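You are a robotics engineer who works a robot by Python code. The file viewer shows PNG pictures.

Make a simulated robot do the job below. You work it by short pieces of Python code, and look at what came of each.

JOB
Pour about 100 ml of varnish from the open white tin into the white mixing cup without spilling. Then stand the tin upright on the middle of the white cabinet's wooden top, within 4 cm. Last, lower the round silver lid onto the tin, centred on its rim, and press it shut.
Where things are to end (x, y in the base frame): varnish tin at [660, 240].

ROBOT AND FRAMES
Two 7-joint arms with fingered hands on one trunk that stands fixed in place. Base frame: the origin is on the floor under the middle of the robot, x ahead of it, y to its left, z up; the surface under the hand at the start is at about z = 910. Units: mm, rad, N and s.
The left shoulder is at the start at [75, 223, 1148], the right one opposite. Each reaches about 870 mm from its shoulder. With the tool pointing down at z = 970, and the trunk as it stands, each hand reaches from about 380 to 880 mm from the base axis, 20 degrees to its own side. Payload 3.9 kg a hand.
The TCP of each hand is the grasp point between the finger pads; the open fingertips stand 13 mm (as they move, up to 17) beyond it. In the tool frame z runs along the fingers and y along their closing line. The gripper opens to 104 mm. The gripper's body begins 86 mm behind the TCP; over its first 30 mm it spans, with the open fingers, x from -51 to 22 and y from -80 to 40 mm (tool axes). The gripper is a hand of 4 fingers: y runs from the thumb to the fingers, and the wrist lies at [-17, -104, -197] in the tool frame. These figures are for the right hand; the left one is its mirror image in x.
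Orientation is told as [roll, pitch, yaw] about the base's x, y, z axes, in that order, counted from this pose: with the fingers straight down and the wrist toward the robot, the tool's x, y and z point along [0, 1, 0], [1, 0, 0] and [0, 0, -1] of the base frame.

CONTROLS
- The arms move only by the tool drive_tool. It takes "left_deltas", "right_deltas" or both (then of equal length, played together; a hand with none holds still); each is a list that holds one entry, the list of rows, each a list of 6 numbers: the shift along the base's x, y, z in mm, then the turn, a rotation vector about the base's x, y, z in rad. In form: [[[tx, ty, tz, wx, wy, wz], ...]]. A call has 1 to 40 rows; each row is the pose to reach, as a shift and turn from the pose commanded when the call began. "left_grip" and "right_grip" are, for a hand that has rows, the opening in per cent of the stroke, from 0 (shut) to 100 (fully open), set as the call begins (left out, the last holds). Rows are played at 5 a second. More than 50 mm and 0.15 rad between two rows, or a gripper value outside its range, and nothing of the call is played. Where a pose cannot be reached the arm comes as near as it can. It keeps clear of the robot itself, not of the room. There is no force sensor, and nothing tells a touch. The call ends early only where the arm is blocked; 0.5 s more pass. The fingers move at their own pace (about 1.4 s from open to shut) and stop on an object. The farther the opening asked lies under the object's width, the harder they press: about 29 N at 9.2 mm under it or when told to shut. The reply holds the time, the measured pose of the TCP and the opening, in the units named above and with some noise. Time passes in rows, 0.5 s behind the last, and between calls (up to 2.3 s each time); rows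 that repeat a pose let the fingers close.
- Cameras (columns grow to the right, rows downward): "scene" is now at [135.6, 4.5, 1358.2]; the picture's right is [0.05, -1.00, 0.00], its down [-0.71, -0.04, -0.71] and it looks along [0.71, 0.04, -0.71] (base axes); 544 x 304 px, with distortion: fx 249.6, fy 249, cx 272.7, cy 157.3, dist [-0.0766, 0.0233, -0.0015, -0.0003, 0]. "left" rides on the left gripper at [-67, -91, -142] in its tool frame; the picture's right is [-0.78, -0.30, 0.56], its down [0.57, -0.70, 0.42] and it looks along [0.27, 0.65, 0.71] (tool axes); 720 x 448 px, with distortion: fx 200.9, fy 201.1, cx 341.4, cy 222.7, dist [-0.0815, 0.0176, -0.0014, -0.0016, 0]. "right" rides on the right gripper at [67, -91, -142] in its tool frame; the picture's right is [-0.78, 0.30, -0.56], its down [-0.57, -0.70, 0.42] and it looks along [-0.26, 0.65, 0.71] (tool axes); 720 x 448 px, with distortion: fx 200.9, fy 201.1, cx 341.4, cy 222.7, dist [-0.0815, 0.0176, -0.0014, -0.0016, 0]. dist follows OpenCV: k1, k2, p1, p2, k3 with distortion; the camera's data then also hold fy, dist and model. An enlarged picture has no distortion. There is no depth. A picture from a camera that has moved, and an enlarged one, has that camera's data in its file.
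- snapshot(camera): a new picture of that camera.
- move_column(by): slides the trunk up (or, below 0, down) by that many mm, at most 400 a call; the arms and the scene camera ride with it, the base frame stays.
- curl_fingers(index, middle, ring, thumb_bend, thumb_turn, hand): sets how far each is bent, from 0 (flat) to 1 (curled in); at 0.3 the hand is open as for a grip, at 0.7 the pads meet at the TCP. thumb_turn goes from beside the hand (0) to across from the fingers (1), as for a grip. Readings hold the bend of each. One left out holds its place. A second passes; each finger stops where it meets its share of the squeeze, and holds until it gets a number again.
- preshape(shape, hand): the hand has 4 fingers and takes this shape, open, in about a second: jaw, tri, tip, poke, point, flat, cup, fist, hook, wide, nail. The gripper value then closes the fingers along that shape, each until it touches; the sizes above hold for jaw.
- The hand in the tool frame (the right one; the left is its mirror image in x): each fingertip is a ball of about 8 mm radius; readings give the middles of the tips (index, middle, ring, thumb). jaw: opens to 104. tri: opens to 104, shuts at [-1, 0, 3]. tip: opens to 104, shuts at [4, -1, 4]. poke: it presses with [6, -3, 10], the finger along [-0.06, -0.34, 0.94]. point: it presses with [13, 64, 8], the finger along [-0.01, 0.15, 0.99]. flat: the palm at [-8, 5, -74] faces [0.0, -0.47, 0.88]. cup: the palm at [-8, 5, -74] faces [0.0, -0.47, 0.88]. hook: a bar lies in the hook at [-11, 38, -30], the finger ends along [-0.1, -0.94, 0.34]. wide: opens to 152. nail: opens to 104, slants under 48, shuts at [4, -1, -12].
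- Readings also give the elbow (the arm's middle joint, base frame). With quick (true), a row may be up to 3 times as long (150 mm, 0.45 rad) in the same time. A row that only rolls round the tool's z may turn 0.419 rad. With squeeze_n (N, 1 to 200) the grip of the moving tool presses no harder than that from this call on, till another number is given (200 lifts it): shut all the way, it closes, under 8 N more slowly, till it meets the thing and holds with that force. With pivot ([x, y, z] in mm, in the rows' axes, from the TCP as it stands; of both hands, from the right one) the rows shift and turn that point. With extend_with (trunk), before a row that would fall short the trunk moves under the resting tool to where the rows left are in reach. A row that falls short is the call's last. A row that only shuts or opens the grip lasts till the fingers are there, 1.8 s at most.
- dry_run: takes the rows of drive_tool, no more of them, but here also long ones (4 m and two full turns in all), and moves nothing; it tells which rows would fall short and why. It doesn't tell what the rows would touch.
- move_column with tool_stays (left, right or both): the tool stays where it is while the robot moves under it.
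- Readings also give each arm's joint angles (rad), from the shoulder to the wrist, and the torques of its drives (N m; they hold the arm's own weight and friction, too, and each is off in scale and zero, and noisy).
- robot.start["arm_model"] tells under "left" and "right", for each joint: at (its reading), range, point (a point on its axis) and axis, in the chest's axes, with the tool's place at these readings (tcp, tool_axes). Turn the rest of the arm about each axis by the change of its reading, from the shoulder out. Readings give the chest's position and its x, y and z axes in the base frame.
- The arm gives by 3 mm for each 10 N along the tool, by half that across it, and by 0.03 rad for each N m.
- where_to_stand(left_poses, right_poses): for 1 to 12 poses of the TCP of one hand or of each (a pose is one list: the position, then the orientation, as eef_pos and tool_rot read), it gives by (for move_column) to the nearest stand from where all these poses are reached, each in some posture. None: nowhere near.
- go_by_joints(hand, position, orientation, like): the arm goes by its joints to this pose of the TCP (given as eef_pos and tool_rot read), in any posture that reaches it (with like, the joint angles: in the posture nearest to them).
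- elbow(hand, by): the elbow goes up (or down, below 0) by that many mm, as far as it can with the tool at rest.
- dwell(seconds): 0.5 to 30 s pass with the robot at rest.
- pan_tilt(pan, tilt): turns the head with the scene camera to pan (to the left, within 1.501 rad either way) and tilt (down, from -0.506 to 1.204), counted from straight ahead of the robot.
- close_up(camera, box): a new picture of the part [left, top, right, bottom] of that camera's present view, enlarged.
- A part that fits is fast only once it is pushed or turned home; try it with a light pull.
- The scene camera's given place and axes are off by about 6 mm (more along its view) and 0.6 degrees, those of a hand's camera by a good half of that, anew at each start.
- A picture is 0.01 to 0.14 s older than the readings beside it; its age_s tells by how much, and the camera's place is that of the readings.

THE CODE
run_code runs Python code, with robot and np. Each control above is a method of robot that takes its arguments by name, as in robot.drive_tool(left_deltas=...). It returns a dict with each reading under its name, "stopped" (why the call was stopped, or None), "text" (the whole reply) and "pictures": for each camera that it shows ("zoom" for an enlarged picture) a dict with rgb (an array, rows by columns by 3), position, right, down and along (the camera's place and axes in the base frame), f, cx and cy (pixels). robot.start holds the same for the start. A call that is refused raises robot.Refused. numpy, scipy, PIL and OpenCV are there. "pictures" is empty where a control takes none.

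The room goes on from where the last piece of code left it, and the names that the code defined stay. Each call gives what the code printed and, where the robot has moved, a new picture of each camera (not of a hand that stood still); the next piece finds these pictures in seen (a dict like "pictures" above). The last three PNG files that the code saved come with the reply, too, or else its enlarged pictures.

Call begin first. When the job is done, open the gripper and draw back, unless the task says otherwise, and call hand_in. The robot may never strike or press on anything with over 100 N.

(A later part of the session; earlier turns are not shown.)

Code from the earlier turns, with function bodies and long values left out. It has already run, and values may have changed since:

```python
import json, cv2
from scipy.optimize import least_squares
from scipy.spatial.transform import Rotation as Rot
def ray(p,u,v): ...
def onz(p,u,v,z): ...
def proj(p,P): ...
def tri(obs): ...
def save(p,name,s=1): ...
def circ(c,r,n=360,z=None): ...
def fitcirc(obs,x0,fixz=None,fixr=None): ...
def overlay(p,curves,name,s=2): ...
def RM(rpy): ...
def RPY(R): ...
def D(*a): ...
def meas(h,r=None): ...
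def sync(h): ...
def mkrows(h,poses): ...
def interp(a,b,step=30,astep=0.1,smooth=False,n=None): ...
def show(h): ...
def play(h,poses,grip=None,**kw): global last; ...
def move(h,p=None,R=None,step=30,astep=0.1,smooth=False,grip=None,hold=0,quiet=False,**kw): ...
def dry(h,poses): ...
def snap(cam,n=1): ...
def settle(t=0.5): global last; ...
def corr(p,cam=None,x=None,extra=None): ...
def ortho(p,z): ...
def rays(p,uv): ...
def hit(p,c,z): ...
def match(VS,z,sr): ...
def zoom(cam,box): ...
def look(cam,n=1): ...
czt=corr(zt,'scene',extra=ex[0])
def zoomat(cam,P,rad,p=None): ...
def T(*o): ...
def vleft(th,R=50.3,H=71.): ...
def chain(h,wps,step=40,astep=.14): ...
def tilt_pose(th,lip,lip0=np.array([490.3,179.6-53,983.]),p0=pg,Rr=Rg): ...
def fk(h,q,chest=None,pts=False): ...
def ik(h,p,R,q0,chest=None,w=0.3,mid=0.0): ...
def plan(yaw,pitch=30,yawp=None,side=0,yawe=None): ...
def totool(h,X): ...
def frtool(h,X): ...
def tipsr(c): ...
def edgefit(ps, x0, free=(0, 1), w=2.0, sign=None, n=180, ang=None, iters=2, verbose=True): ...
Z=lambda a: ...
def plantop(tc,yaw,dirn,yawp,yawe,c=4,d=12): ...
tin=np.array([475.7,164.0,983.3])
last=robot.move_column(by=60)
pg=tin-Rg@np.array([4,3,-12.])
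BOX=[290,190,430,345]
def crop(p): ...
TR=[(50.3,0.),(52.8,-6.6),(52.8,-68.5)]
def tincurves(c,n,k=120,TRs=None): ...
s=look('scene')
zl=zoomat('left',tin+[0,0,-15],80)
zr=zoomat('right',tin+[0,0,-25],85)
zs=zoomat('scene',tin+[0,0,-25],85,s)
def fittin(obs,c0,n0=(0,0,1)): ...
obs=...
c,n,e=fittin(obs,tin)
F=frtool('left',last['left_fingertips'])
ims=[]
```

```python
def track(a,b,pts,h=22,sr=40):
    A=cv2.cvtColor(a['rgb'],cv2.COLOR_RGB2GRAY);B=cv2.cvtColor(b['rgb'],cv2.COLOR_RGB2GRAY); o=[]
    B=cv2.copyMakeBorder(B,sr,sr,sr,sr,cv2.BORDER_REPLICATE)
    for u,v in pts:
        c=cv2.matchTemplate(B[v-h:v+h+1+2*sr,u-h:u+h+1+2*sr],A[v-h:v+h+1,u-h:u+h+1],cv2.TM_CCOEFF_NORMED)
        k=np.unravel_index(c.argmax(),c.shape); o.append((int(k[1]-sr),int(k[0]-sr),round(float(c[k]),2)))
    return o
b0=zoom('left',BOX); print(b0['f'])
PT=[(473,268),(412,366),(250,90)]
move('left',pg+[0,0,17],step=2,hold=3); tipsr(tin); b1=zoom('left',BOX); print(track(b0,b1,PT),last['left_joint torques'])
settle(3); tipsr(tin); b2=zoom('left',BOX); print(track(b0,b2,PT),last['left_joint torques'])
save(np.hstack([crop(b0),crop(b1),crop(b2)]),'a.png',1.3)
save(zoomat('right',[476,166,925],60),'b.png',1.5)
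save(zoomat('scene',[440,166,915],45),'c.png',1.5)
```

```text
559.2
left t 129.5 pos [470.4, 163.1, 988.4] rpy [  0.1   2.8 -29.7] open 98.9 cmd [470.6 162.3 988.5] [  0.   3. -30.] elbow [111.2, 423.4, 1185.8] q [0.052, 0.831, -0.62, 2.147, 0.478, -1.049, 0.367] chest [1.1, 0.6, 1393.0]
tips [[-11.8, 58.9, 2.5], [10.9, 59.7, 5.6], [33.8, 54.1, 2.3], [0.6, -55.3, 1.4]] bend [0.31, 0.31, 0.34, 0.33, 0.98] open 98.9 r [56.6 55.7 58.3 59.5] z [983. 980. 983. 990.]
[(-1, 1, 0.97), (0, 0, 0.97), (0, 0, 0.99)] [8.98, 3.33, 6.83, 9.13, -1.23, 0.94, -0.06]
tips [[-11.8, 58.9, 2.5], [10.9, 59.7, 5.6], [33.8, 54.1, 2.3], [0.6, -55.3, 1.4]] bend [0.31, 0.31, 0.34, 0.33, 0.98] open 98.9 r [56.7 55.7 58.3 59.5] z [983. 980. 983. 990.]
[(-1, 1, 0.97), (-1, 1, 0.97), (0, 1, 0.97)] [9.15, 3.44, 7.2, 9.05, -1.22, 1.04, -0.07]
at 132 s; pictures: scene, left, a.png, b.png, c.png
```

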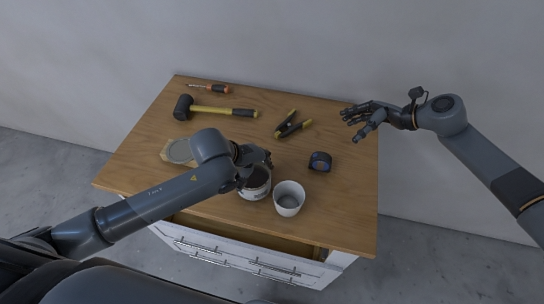

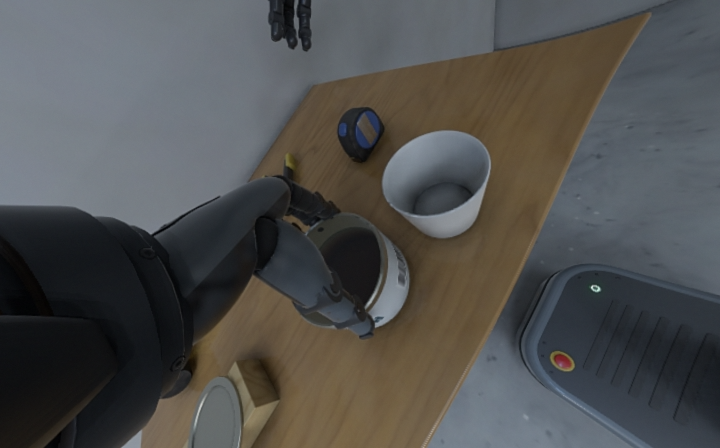

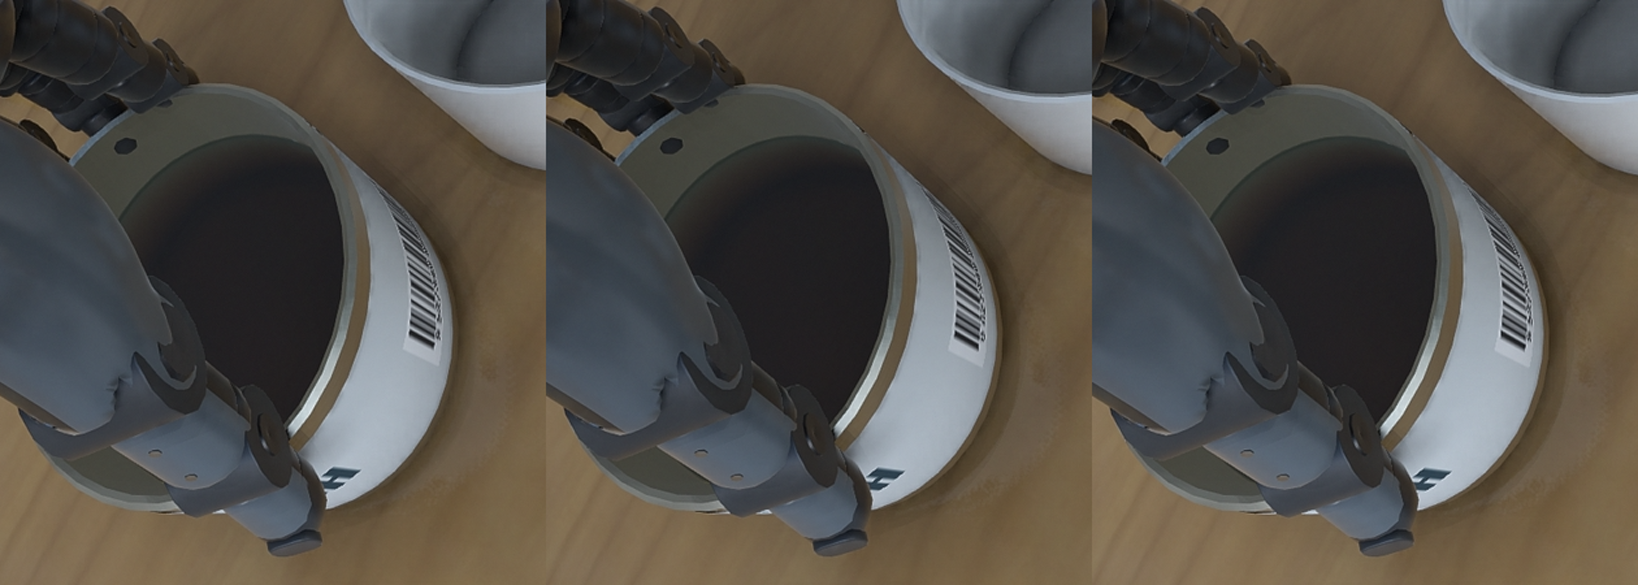

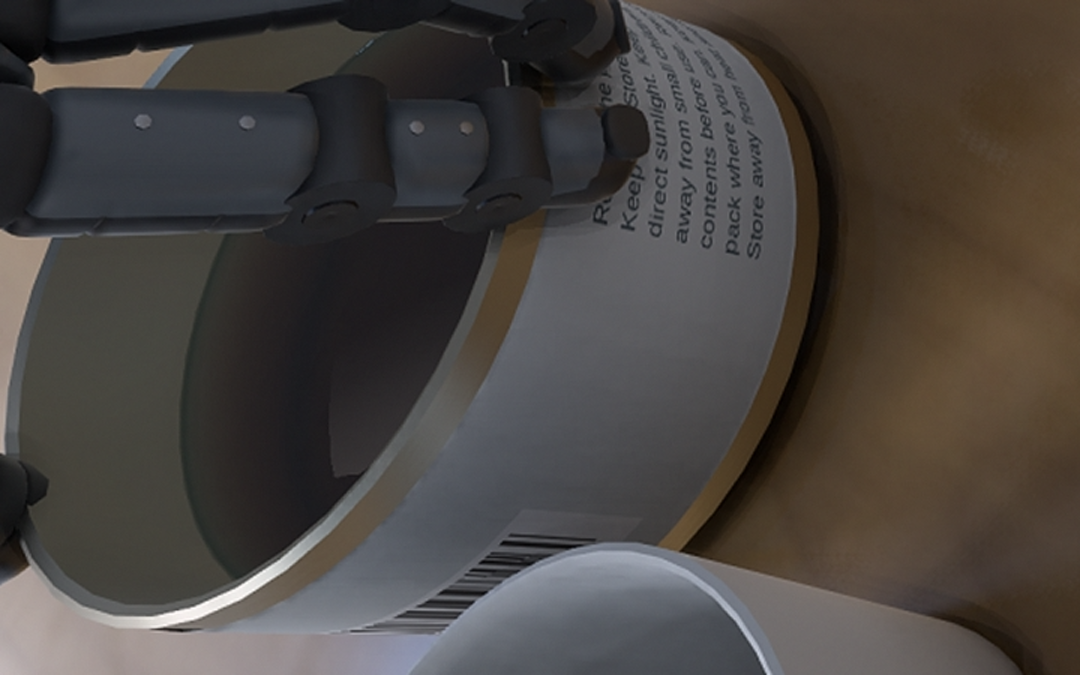

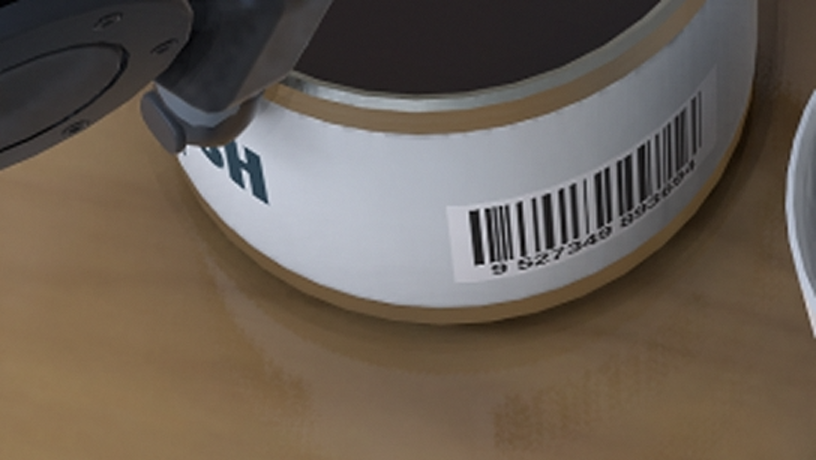

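```python
move('left',pg+[0,0,8],step=2,hold=2); print(last['left_joint torques'])
move('left',grip=84,hold=3); tipsr([475.6,166.5])
s=look('scene'); zs=zoomat('scene',[476,166,965],70,s); zr=zoomat('right',[476,166,965],80); zl=zoomat('left',[476,166,970],80)
def autotin(ps,c,n=(0,0,1),w=3.,iters=3,free=(0,1,2,3,4),use=(0,1,2),verbose=True):
    x=np.r_[c,n[0]/n[2],n[1]/n[2]].astype(float)
    for it in range(iters):
        nn=np.array([x[3],x[4],1.]);nn/=np.linalg.norm(nn)
        cs,rad=tincurves(x[:3],nn,160); obs=[]
        for p in ps:
            g=cv2.GaussianBlur(p['rgb'][...,2].astype(np.float32),(0,0),0.8); H,W=g.shape
            dr=np.linspace(-w,w,41)
            for k in use:
                v=p['position']-cs[k]; v/=np.linalg.norm(v,axis=1)[:,None]; facing=(v*rad).sum(1)
                if k==0: P=cs[k][:,None]+dr[None,:,None]*rad[:,None]; vis=facing<-0.15; sg=1
                else: P=cs[k][:,None]+dr[None,:,None]*nn; vis=facing>0.15; sg=-1 if k==1 else 1
                uv=proj(p,P.reshape(-1,3)).reshape(len(rad),41,2).astype(np.float32)
                pr=cv2.remap(g,uv[...,0],uv[...,1],cv2.INTER_LINEAR,borderMode=cv2.BORDER_REPLICATE)
                d=sg*np.gradient(pr,axis=1); kk=d.argmax(1); U=uv[np.arange(len(rad)),kk]
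                con=np.array([pr[i,min(40,j+5)]-pr[i,max(0,j-5)] for i,j in enumerate(kk)])*sg
                ok=vis&(kk>1)&(kk<39)&(U[:,0]>2)&(U[:,0]<W-3)&(U[:,1]>2)&(U[:,1]<H-3)&(con>(12 if k==0 else 25))
                if ok.sum(): obs.append((p,k,U[ok]))
        def res(y):
            xx=x.copy(); xx[list(free)]=y; n_=np.array([xx[3],xx[4],1.]);n_/=np.linalg.norm(n_); o=[]
            for p,k,U in obs:
                r,h=TR[k]; cc=xx[:3]+h*n_
                d=rays(p,U)@np.array([p['right'],p['down'],p['along']])
                X=p['position']+d*(((cc-p['position'])@n_)/(d@n_))[:,None]
                o.append(np.linalg.norm(X-cc,axis=1)-r)
            return np.concatenate(o)
        o=least_squares(res,x[list(free)],loss='cauchy',f_scale=.5,x_scale=np.array([1,1,1,.02,.02])[list(free)]); x[list(free)]=o.x
    nn=np.array([x[3],x[4],1.]);nn/=np.linalg.norm(nn)
    if verbose: print('tin',x[:3].round(1),'lean',np.degrees(nn[:2]).round(1),'med',np.median(np.abs(o.fun)).round(2),len(o.fun))
    return x[:3],nn
for ps in([zs],[zr],[zl],[zs,zr,zl]): c,n=autotin(ps,[475.6,166.5,983.3],free=(0,1))
autotin([zs,zr,zl],c)
for p,nm in((zs,'a'),(zl,'b'),(zr,'c')): overlay(p,tincurves(c,n)[0],nm+'.png',1.5)
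```

```text
left t 134.4 pos [470.7, 163.7, 981.8] rpy [  0.2   2.6 -29.6] open 97.7 cmd [470.6 162.3 979.5] [  0.   3. -30.] elbow [104.9, 422.5, 1186.8] q [0.047, 0.824, -0.627, 2.131, 0.463, -1.03, 0.365] chest [-0.7, -0.5, 1392.7]
[6.99, 3.26, 5.24, 7.23, -0.58, 0.61, 0.0]
left t 136.3 pos [470.8, 163.8, 979.6] rpy [  0.1   2.8 -29.7] open 128.5 cmd [470.6 162.3 979.5] [  0.   3. -30.] elbow [106.6, 424.1, 1184.5] q [0.049, 0.822, -0.628, 2.126, 0.466, -1.03, 0.363] chest [-0.6, -0.8, 1392.7]
tips [[-13.8, 71.8, -4.7], [10.4, 71.8, -2.8], [36.5, 70.7, -7.2], [0.9, -71.6, -4.8]] bend [0.24, 0.23, 0.22, 0.0, 0.97] open 128.5 r [71.6 69.3 75.2 74.2] z [981. 979. 983. 988.]
tin [475.5 168.  983.3] lean [0. 0.] med 0.09 57
tin [476.5 168.4 983.3] lean [0. 0.] med 0.19 95
tin [476.2 170.3 983.3] lean [0. 0.] med 0.13 100
tin [475.9 168.3 983.3] lean [0. 0.] med 0.48 239
tin [476.1 168.8 982.7] lean [-0.4 -0.8] med 0.29 252
at 136 s; pictures: scene, left, a.png, b.png, c.png
```

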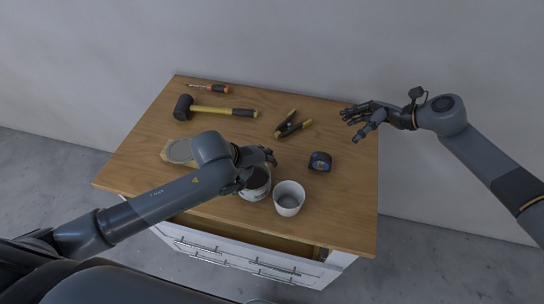

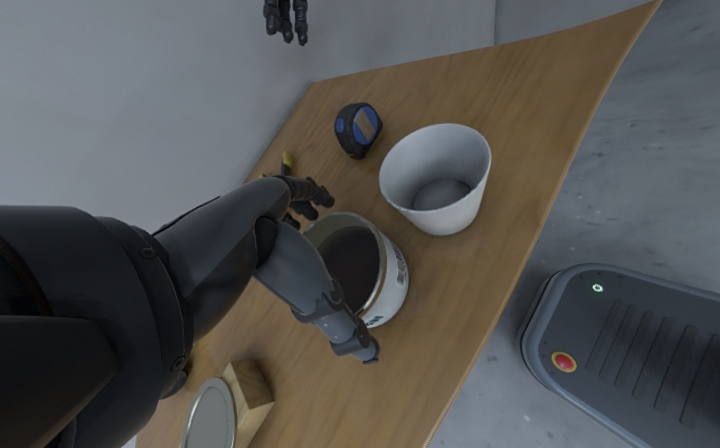

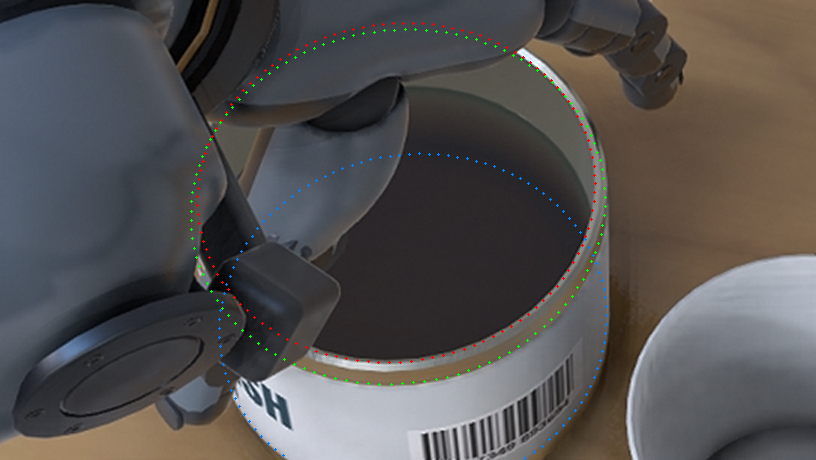

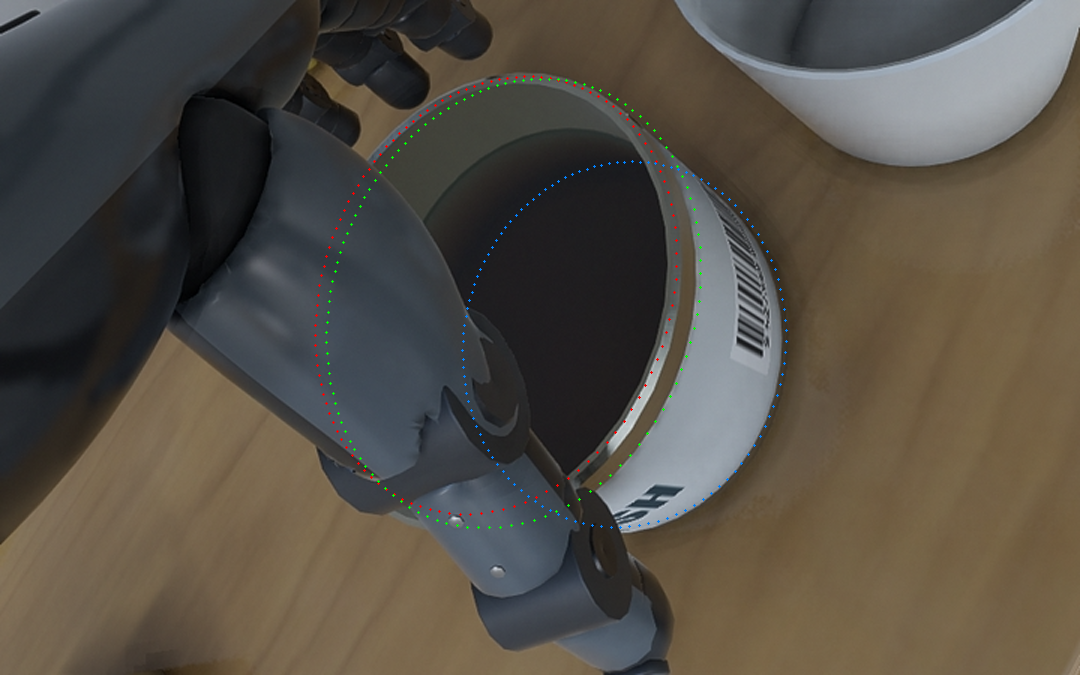

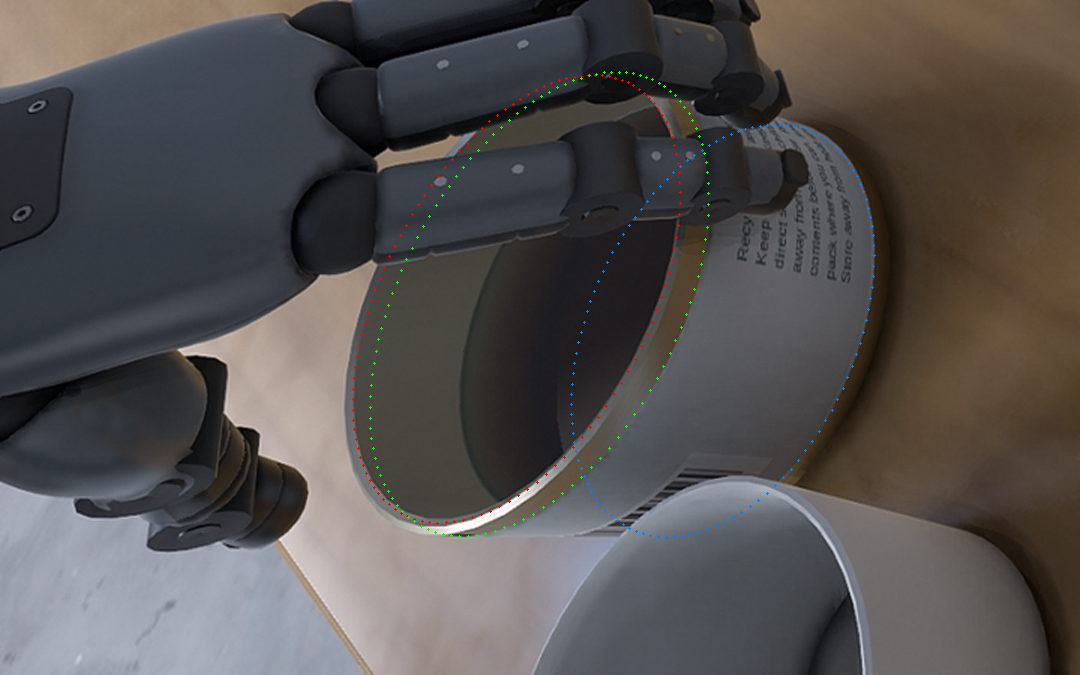

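```python
tin=np.array([476.0,168.6,983.3])
Rg=RM(D(0,2,-30)); pg=tin-Rg@np.array([6,2,-14.])
move('left',pg,Rg,step=5,hold=1)
move('left',grip=77,hold=0); tipsr(tin)
for i in range(3):
    move('left',grip=0,hold=0,squeeze_n=200,quiet=True); tipsr(tin); print(last['t'],last['left_eef_pos'],last['left_joint torques'])
b0=zoom('left',BOX); save(b0,'a.png')
def intool(ps,c,n=(0,0,1),**k):
    c,n=autotin(ps,c,n,**k); F=frtool('left',last['left_fingertips'])
    print('   in tool',totool('left',c).round(1),np.degrees(n@meas('left')[1])[:2].round(1),'tip depth',((F-c)@n).round(1),'r',np.linalg.norm(np.cross(F-c,n),axis=1).round(1))
    return c,n
def views3(c):
    c=np.array(c)-[0,0,25]
    return [zoomat('scene',c,80),zoomat('right',c,80),zoomat('left',c,80)]
c,n=intool(views3(tin),tin)
for dz in(3,6,9,12):
    move('left',pg+[0,0,dz],step=1.5,hold=1,quiet=True); print(dz,last['left_eef_pos'],last['left_opening'],last['left_joint torques'])
    c,n=intool(views3(c),c+[0,0,1],n)
b1=zoom('left',BOX)
save(np.hstack([crop(b0),crop(b1)]),'a.png',1.3)
```

```text
left t 137.3 pos [470.1, 165.0, 970.8] rpy [  0.1   2.1 -29.7] open 128.5 cmd [470.8 164.6 969.4] [ -0.   2. -30.] elbow [101.5, 419.9, 1184.2] q [0.031, 0.815, -0.634, 2.103, 0.449, -0.99, 0.354] chest [-0.6, -0.7, 1392.7]
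left t 138.5 pos [470.2, 165.0, 970.9] rpy [  0.1   2.1 -29.7] open 116.4 cmd [470.8 164.6 969.4] [ -0.   2. -30.] elbow [101.5, 419.9, 1184.2] q [0.031, 0.815, -0.634, 2.103, 0.449, -0.99, 0.354] chest [-0.6, -0.7, 1392.7]
tips [[-13.4, 64.3, -0.8], [11.2, 66.3, 0.2], [34.4, 66.2, -4.0], [-0.5, -63.6, -0.5]] bend [0.28, 0.27, 0.26, 0.16, 0.97] open 116.4 r [64.  63.2 69.1 67.1] z [969. 968. 973. 974.]
tips [[-12.4, 60.3, 1.8], [11.1, 59.9, 4.1], [33.9, 55.9, -0.3], [-0.1, -57.6, 1.6]] bend [0.31, 0.3, 0.33, 0.36, 0.98] open 98.1 r [59.6 56.3 59.1 61.6] z [967. 964. 969. 971.]
140.0 [469.7, 164.8, 970.5] [6.26, 4.36, 5.73, 6.25, -0.9, 0.72, -0.12]
tips [[-11.5, 59.6, 1.7], [10.2, 58.6, 3.5], [33.9, 53.8, 0.6], [-0.1, -57.6, 1.6]] bend [0.31, 0.3, 0.34, 0.36, 0.98] open 98.0 r [59.  55.3 57.5 61.2] z [967. 965. 968. 971.]
140.4 [470.0, 164.7, 970.4] [6.31, 4.53, 5.37, 6.5, -0.82, 0.46, -0.14]
tips [[-11.5, 59.6, 1.7], [10.2, 58.6, 3.5], [33.9, 53.8, 0.6], [-0.1, -57.6, 1.6]] bend [0.31, 0.3, 0.34, 0.36, 0.98] open 98.0 r [58.9 55.3 57.5 61.3] z [967. 965. 968. 971.]
140.7 [470.0, 164.8, 970.4] [6.77, 4.01, 5.31, 6.46, -0.82, 0.38, -0.15]
tin [474.6 168.8 984.5] lean [-0.  -0.7] med 0.24 223
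   in tool [  5.8   1.5 -14.1] [-0.5 -1.7] tip depth [-17.4 -19.4 -16.6 -13.8] r [60.2 56.7 58.9 59.8]
3 [470.6, 164.3, 971.2] 98.1 [7.24, 4.53, 6.46, 8.25, -1.08, 0.61, 0.01]
tin [476.4 169.1 982.7] lean [-0.  -0.5] med 0.23 222
   in tool [  7.1   2.3 -11.5] [-0.3 -1.8] tip depth [-15.  -16.9 -13.9 -11.9] r [59.9 55.9 57.7 61.1]
6 [470.9, 166.5, 974.4] 98.1 [9.32, 3.85, 7.09, 8.86, -1.13, 0.99, -0.1]
tin [476.3 168.9 984.6] lean [0.5 0.1] med 0.32 221
   in tool [  4.8   3.1 -10.4] [ 0.2 -1.8] tip depth [-13.9 -15.6 -12.4 -10.8] r [58.4 55.3 58.2 61.6]
9 [471.8, 165.4, 978.7] 98.5 [8.94, 4.08, 7.36, 8.9, -1.18, 1.09, -0.12]
tin [476.6 169.  989.2] lean [2.8 2.1] med 0.31 155
   in tool [  5.5   2.  -10.6] [ 3.2 -0.8] tip depth [-14.6 -14.6 -10.3 -12.5] r [58.6 56.7 59.2 60.4]
12 [471.3, 165.8, 982.1] 97.8 [9.69, 3.83, 7.57, 8.54, -1.14, 1.01, -0.09]
tin [476.2 168.8 992.4] lean [2.6 1.5] med 0.44 178
   in tool [  5.    2.4 -10.4] [ 2.5 -0.7] tip depth [-13.6 -14.3  -9.5 -12.2] r [59.8 56.4 59.9 60.7]
at 144 s; pictures: scene, left, a.png
```

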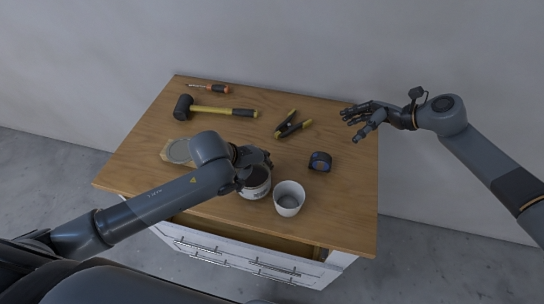

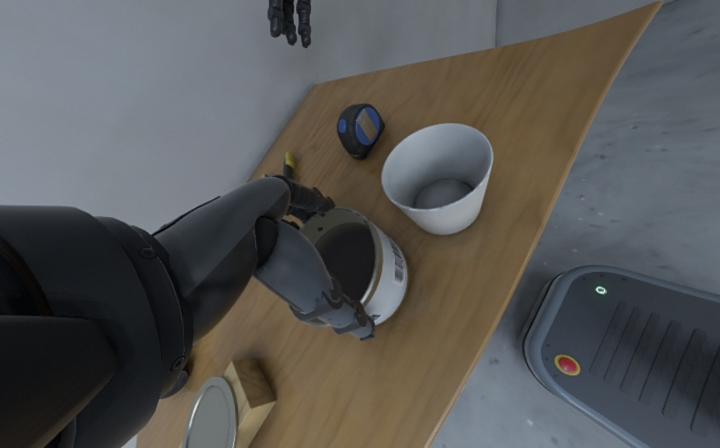

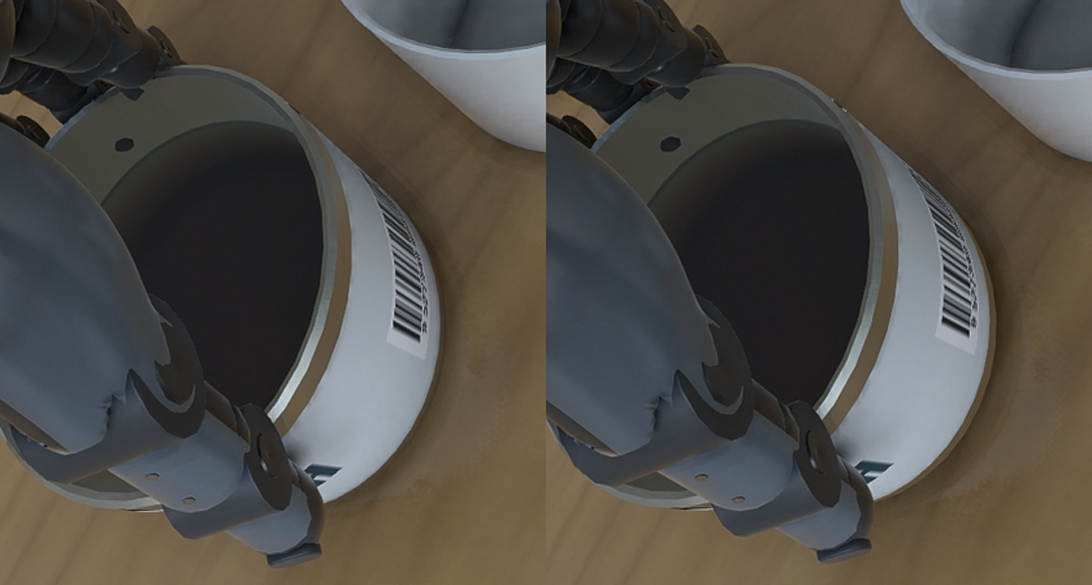

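```python
cT=np.array([5.5,2.2,-12.]); nT=np.array([np.radians(1.0),np.radians(-1.3),-1.]); nT/=np.linalg.norm(nT)
def alignR(a,b):
    v=np.cross(a,b); return Rot.from_rotvec(v/np.linalg.norm(v)*np.arctan2(np.linalg.norm(v),a@b)).as_matrix()
def Rup(yaw):
    R=RM(D(0,0,yaw)); return alignR(R@nT,np.array([0,0,1.]))@R
def pdir(yaw): return Z(yaw)@np.array([0,-1,0.])
def pose_lip(lip,th,yaw=-30):
    d=pdir(yaw); R=Rup(yaw); Q=Rot.from_rotvec(np.cross([0,0,1],d)*np.radians(th)).as_matrix()
    return (np.array(lip,float)-Q@(R@cT+53*d),Q@R)
def pose_heel(heel,th,yaw=-30):
    d=pdir(yaw); t=np.radians(th)
    return pose_lip(np.array(heel)+73.3*(np.sin(t)*d+np.cos(t)*np.array([0,0,1])),th,yaw)
def tin_now():
    p,R=meas('left'); return p+R@cT,R@nT
def ease(n): return (1-np.cos(np.pi*np.arange(1,n+1)/n))/2
heel=np.array([500,205,922.])+53*pdir(-30)
move('left',*pose_heel(heel,0),step=8,smooth=True,hold=1)
b1=zoom('left',BOX); PT=[(462,255),(398,362),(250,80)]
play('left',[pose_heel(heel,22*s) for s in ease(20)]+[pose_heel(heel,22)]*2); show('left')
b2=zoom('left',BOX); print(track(b1,b2,PT)); settle(8); b3=zoom('left',BOX); print(track(b1,b3,PT)); tipsr(tin)
c,n=tin_now(); V=views3(c); c,n=intool(V,c,n); print(np.degrees(np.arccos(n[2])))
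save(np.hstack([crop(b1),crop(b2),crop(b3)]),'a.png',1.3)
overlay(V[1],tincurves(c,n)[0],'b.png',1.5); overlay(V[2],tincurves(c,n)[0],'c.png',1.5)
```

```text
left t 146.8 pos [494.3, 202.2, 981.9] rpy [  0.7   1.3 -29.6] open 104.7 cmd [495.2 201.7 983.3] [  1.    1.3 -30. ] elbow [109.4, 436.9, 1199.7] q [0.052, 0.885, -0.56, 2.073, 0.571, -0.949, 0.284] chest [1.0, 0.4, 1392.7]
left t 151.7 pos [481.3, 179.9, 997.1] rpy [ 22.7   1.3 -29. ] open 104.7 cmd [482.  178.8 996.7] [ 23.    1.2 -29.5] elbow [106.9, 407.0, 1173.9] q [0.058, 0.771, -0.763, 2.142, -0.031, -1.162, 0.41] chest [0.9, 0.3, 1392.7]
[(2, -2, 0.93), (1, 0, 0.92), (0, 0, 0.71)]
[(3, -2, 0.92), (2, 0, 0.9), (1, 0, 0.7)]
tips [[-11.7, 60.1, 1.8], [10.9, 59.1, 4.9], [33.5, 52.3, 0.6], [-0.1, -58.8, 2.1]] bend [0.3, 0.31, 0.35, 0.3, 0.98] open 104.7 r [59.1 63.1 67.7 61.2] z [ 989.  995. 1008.  996.]
tin [ 482.7  178.3 1010.7] lean [ -8.8 -20.3] med 0.46 152
   in tool [  4.5   1.7 -13. ] [0.1 0.9] tip depth [-13.9 -16.9 -12.7 -16.1] r [60.8 58.  58.5 60.5]
22.730041809237516
at 164 s; pictures: scene, left, a.png, b.png, c.png
```

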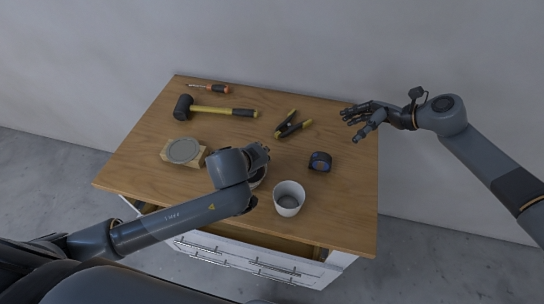

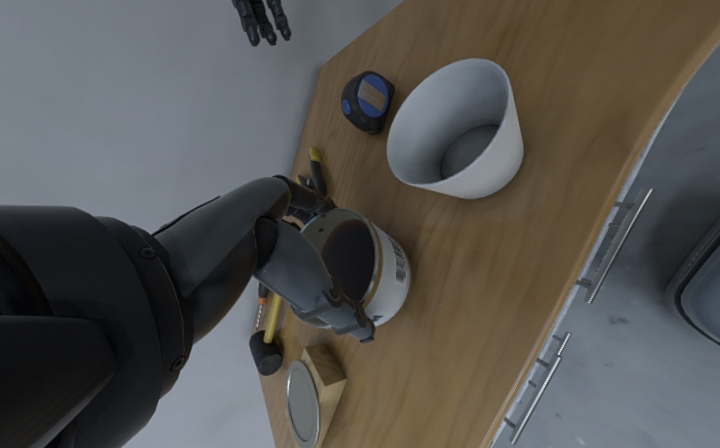

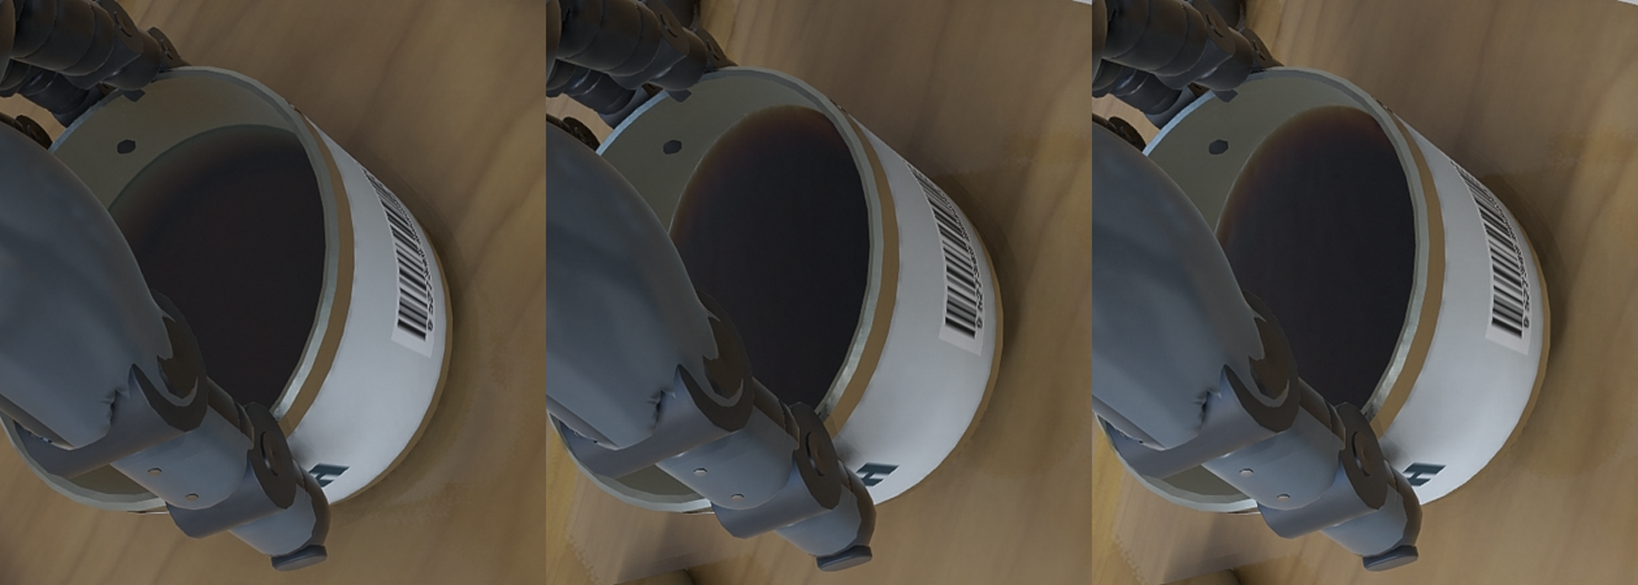

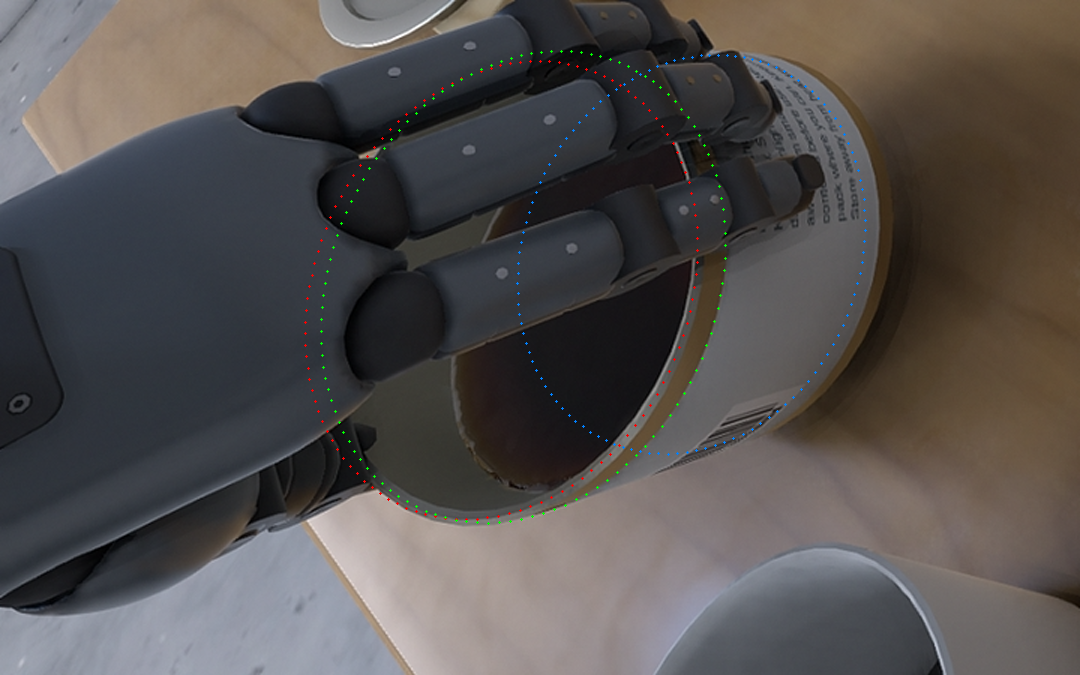

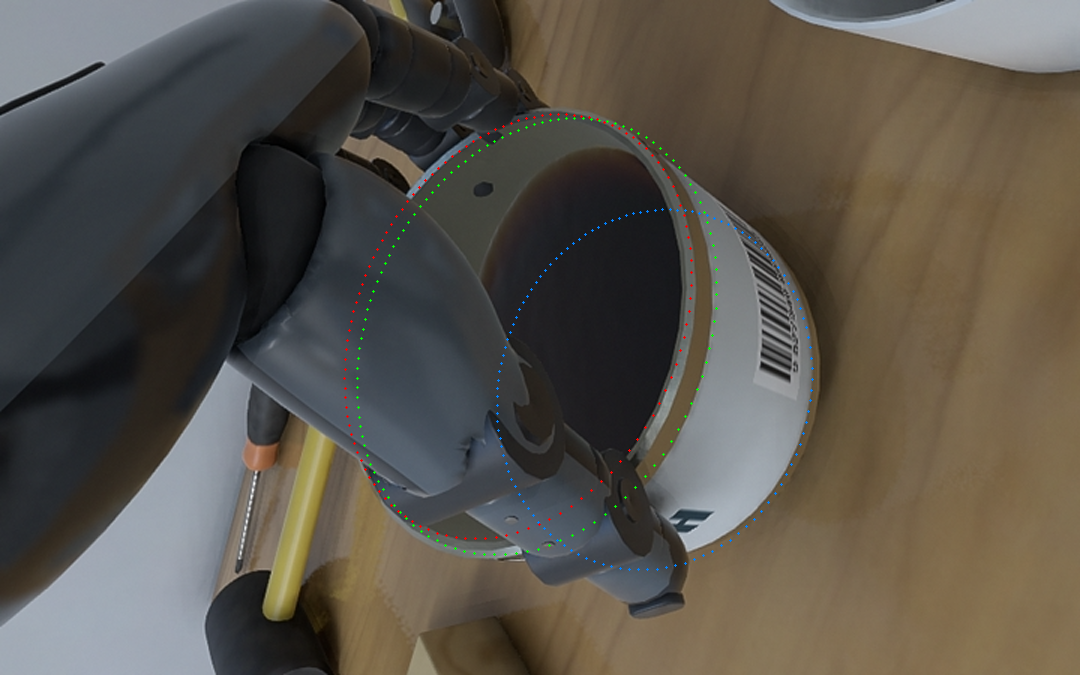

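```python
cT=np.array([5.,2.0,-12.5]); nT=np.array([np.radians(0.5),np.radians(-0.5),-1.]); nT/=np.linalg.norm(nT)
tgt=(np.array([640,-100,1070.]),RM(D(80,0,25)))
t=dry('right',chain('right',[tgt])); print(t)
if 'every row' in t: move('right',*tgt)
d=pdir(-30); cup=np.array([438.2,52.2,983.6])
def lip_at(th,off=0.,clear=9.): return np.r_[cup[:2]+off*d[:2],cup[2]+clear+73.3*np.cos(np.radians(th))]
A=pose_heel(heel,8); B=pose_heel(heel+[0,0,80],8); Cc=pose_lip(lip_at(15,-5,15),15); Dd=pose_lip(lip_at(24,-3),24); E=pose_lip(lip_at(42,-3),42)
print(dry('left',chain('left',[A,B,Cc,Dd,E],20,.07)))
move('left',*A,astep=.03,step=8,smooth=True)
move('left',*B,step=12,smooth=True)
move('left',*Cc,step=10,astep=.03,smooth=True,hold=1)
b2=zoom('left',BOX); print(track(b1,b2,PT))
save(zoomat('right',[445,70,1020],90),'a.png',1.5); save(zoomat('left',[445,70,1000],90),'b.png',1.5)
```

```text
right hand would fall short: row 1, 2, 3, 4 (row 1: joint 7 at its end (1 is at the shoulder); short by 9.0 mm and 0.105 rad; another posture of the arm reaches the last pose; with extend_with the robot looks for a place from which the rows are in reach)
right fingertips at the last pose, as now bent (base frame): [[692.0, -70.0, 1082.0], [694.0, -72.0, 1060.0], [697.0, -80.0, 1037.0], [586.0, -124.0, 1071.0]]
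every row is in reach
left fingertips at the last pose, as now bent (base frame): [[507.0, 60.0, 1060.0], [517.0, 75.0, 1074.0], [519.0, 91.0, 1092.0], [409.0, 125.0, 1069.0]]
left t 171.1 pos [491.0, 195.3, 988.4] rpy [  8.6   0.6 -29.6] open 98.8 cmd [491.3 194.1 988.9] [  8.5   0.5 -29.9] elbow [106.3, 427.9, 1191.3] q [0.04, 0.848, -0.616, 2.115, 0.344, -1.005, 0.342] chest [1.0, 0.3, 1392.7]
left t 173.8 pos [491.9, 194.6, 1067.7] rpy [  8.6   0.6 -29.6] open 98.8 cmd [ 491.3  194.1 1068.9] [  8.5   0.5 -29.9] elbow [119.5, 443.9, 1213.3] q [0.096, 0.923, -0.511, 2.286, 0.489, -1.183, 0.361] chest [1.1, 0.4, 1392.7]
left t 177.7 pos [464.0, 100.6, 1069.8] rpy [ 15.2   0.3 -29.6] open 98.8 cmd [ 463.7  100.6 1069.8] [ 15.5   0.5 -29.9] elbow [159.0, 393.0, 1169.5] q [0.236, 0.717, -0.834, 2.304, 0.11, -1.412, 0.518] chest [0.9, 0.2, 1392.7]
[(5, -4, 0.85), (5, -2, 0.82), (1, 0, 0.8)]
at 178 s; pictures: scene, left, a.png, b.png
```

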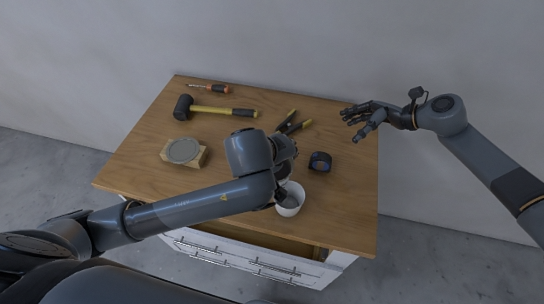

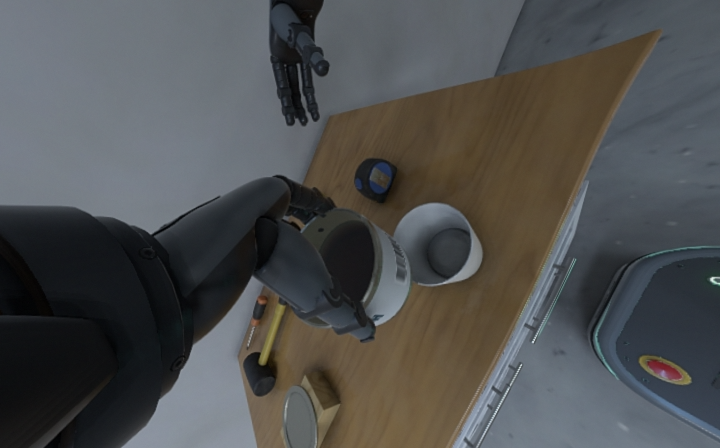

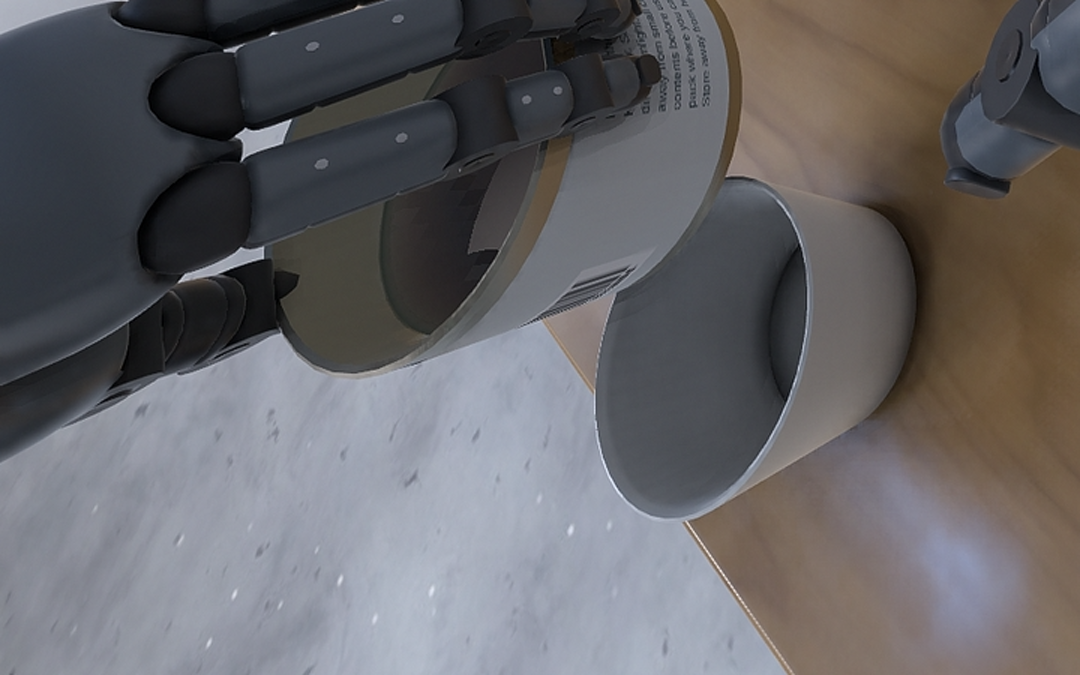

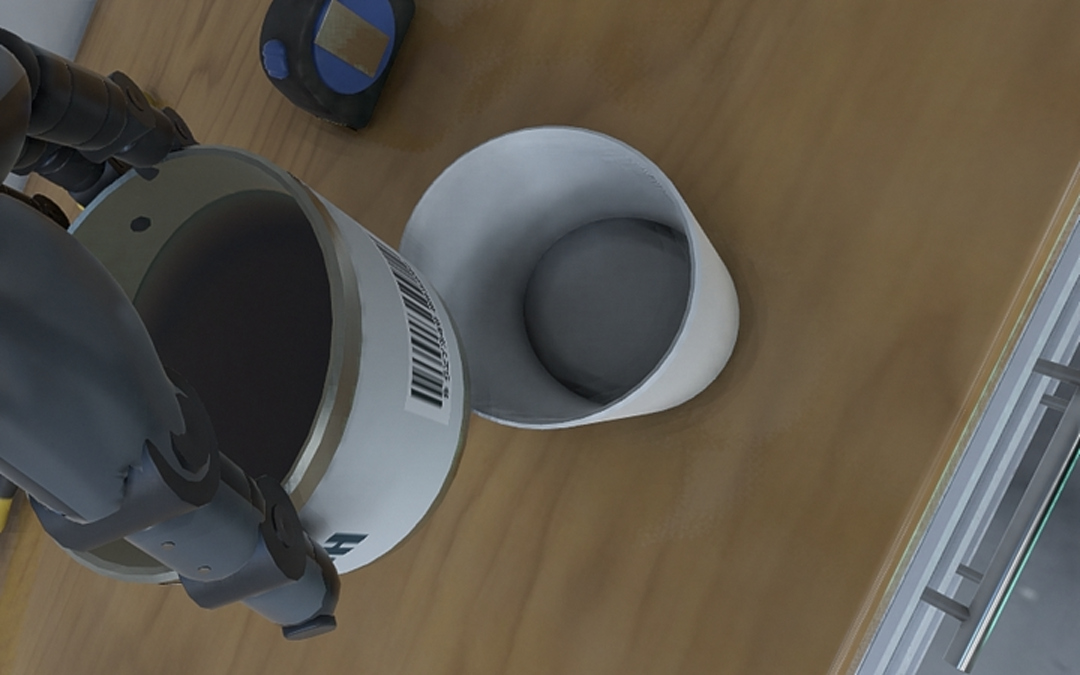

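```python
def tiltto(th0,th1,rate=0.5,off=-3,hold=0):
    n=max(1,int(np.ceil(abs(th1-th0)/rate)))
    ths=list(np.linspace(th0,th1,n+1)[1:])+[th1]*hold
    return play('left',[pose_lip(lip_at(t,off),t) for t in ths])
move('left',*pose_lip(lip_at(26,-3),26),astep=.025,step=5,smooth=True,hold=1)
def cupdark(p):
    pts=np.vstack([circ(cup,r,24,z=913) for r in(1,6,12,18,24)])
    uv=proj(p,pts).round().astype(int); H,W=p['rgb'].shape[:2]
    ok=(uv[:,0]>=0)&(uv[:,0]<W)&(uv[:,1]>=0)&(uv[:,1]<H); px=p['rgb'][uv[ok,1],uv[ok,0]].astype(float)
    return float(((px[:,0]-px[:,2])>2).mean()),px.mean(0).round()
CB=[300,170,500,330]
th=26; ims=[]
p=zoom('left',CB); print(th,cupdark(p))
while th<31:
    tiltto(th,th+1,hold=2); th+=1
    p=zoom('left',CB); f,m=cupdark(p); print(th,last['t'],f,m,np.degrees(last['left_tool_rot']).round(1)); ims.append(p['rgb'][:,100:620])
    if f>0.1: break
save(np.hstack(ims[-3:]),'a.png'); save(zoomat('right',[445,60,1010],90),'b.png',1.5); save(p,'c.png',1.5)
print(track(b1,zoom('left',BOX),PT))
```

```text
left t 181.2 pos [462.2, 97.2, 1068.3] rpy [ 26.1   0.4 -29.5] open 98.8 cmd [ 462.2   98.1 1068.3] [ 26.5   0.4 -29.8] elbow [172.2, 380.1, 1169.5] q [0.297, 0.681, -0.979, 2.262, -0.099, -1.511, 0.527] chest [0.8, 0.3, 1392.7]
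26 (0.0, array([81., 87., 92.]))
27 183.1 0.0 [87. 93. 98.] [ 27.2   0.5 -29.5]
28 185.2 0.0 [ 91.  98. 103.] [ 28.3   0.4 -29.6]
29 187.0 0.0 [ 95. 101. 106.] [ 29.2   0.6 -29.5]
30 189.2 0.0 [88. 94. 99.] [ 30.5   0.3 -29.3]
31 191.3 0.0 [102. 108. 114.] [ 31.3   0.3 -29.5]
[(4, -7, 0.78), (8, -3, 0.74), (-2, -1, 0.72)]
at 192 s; pictures: scene, left, a.png, b.png, c.png
```

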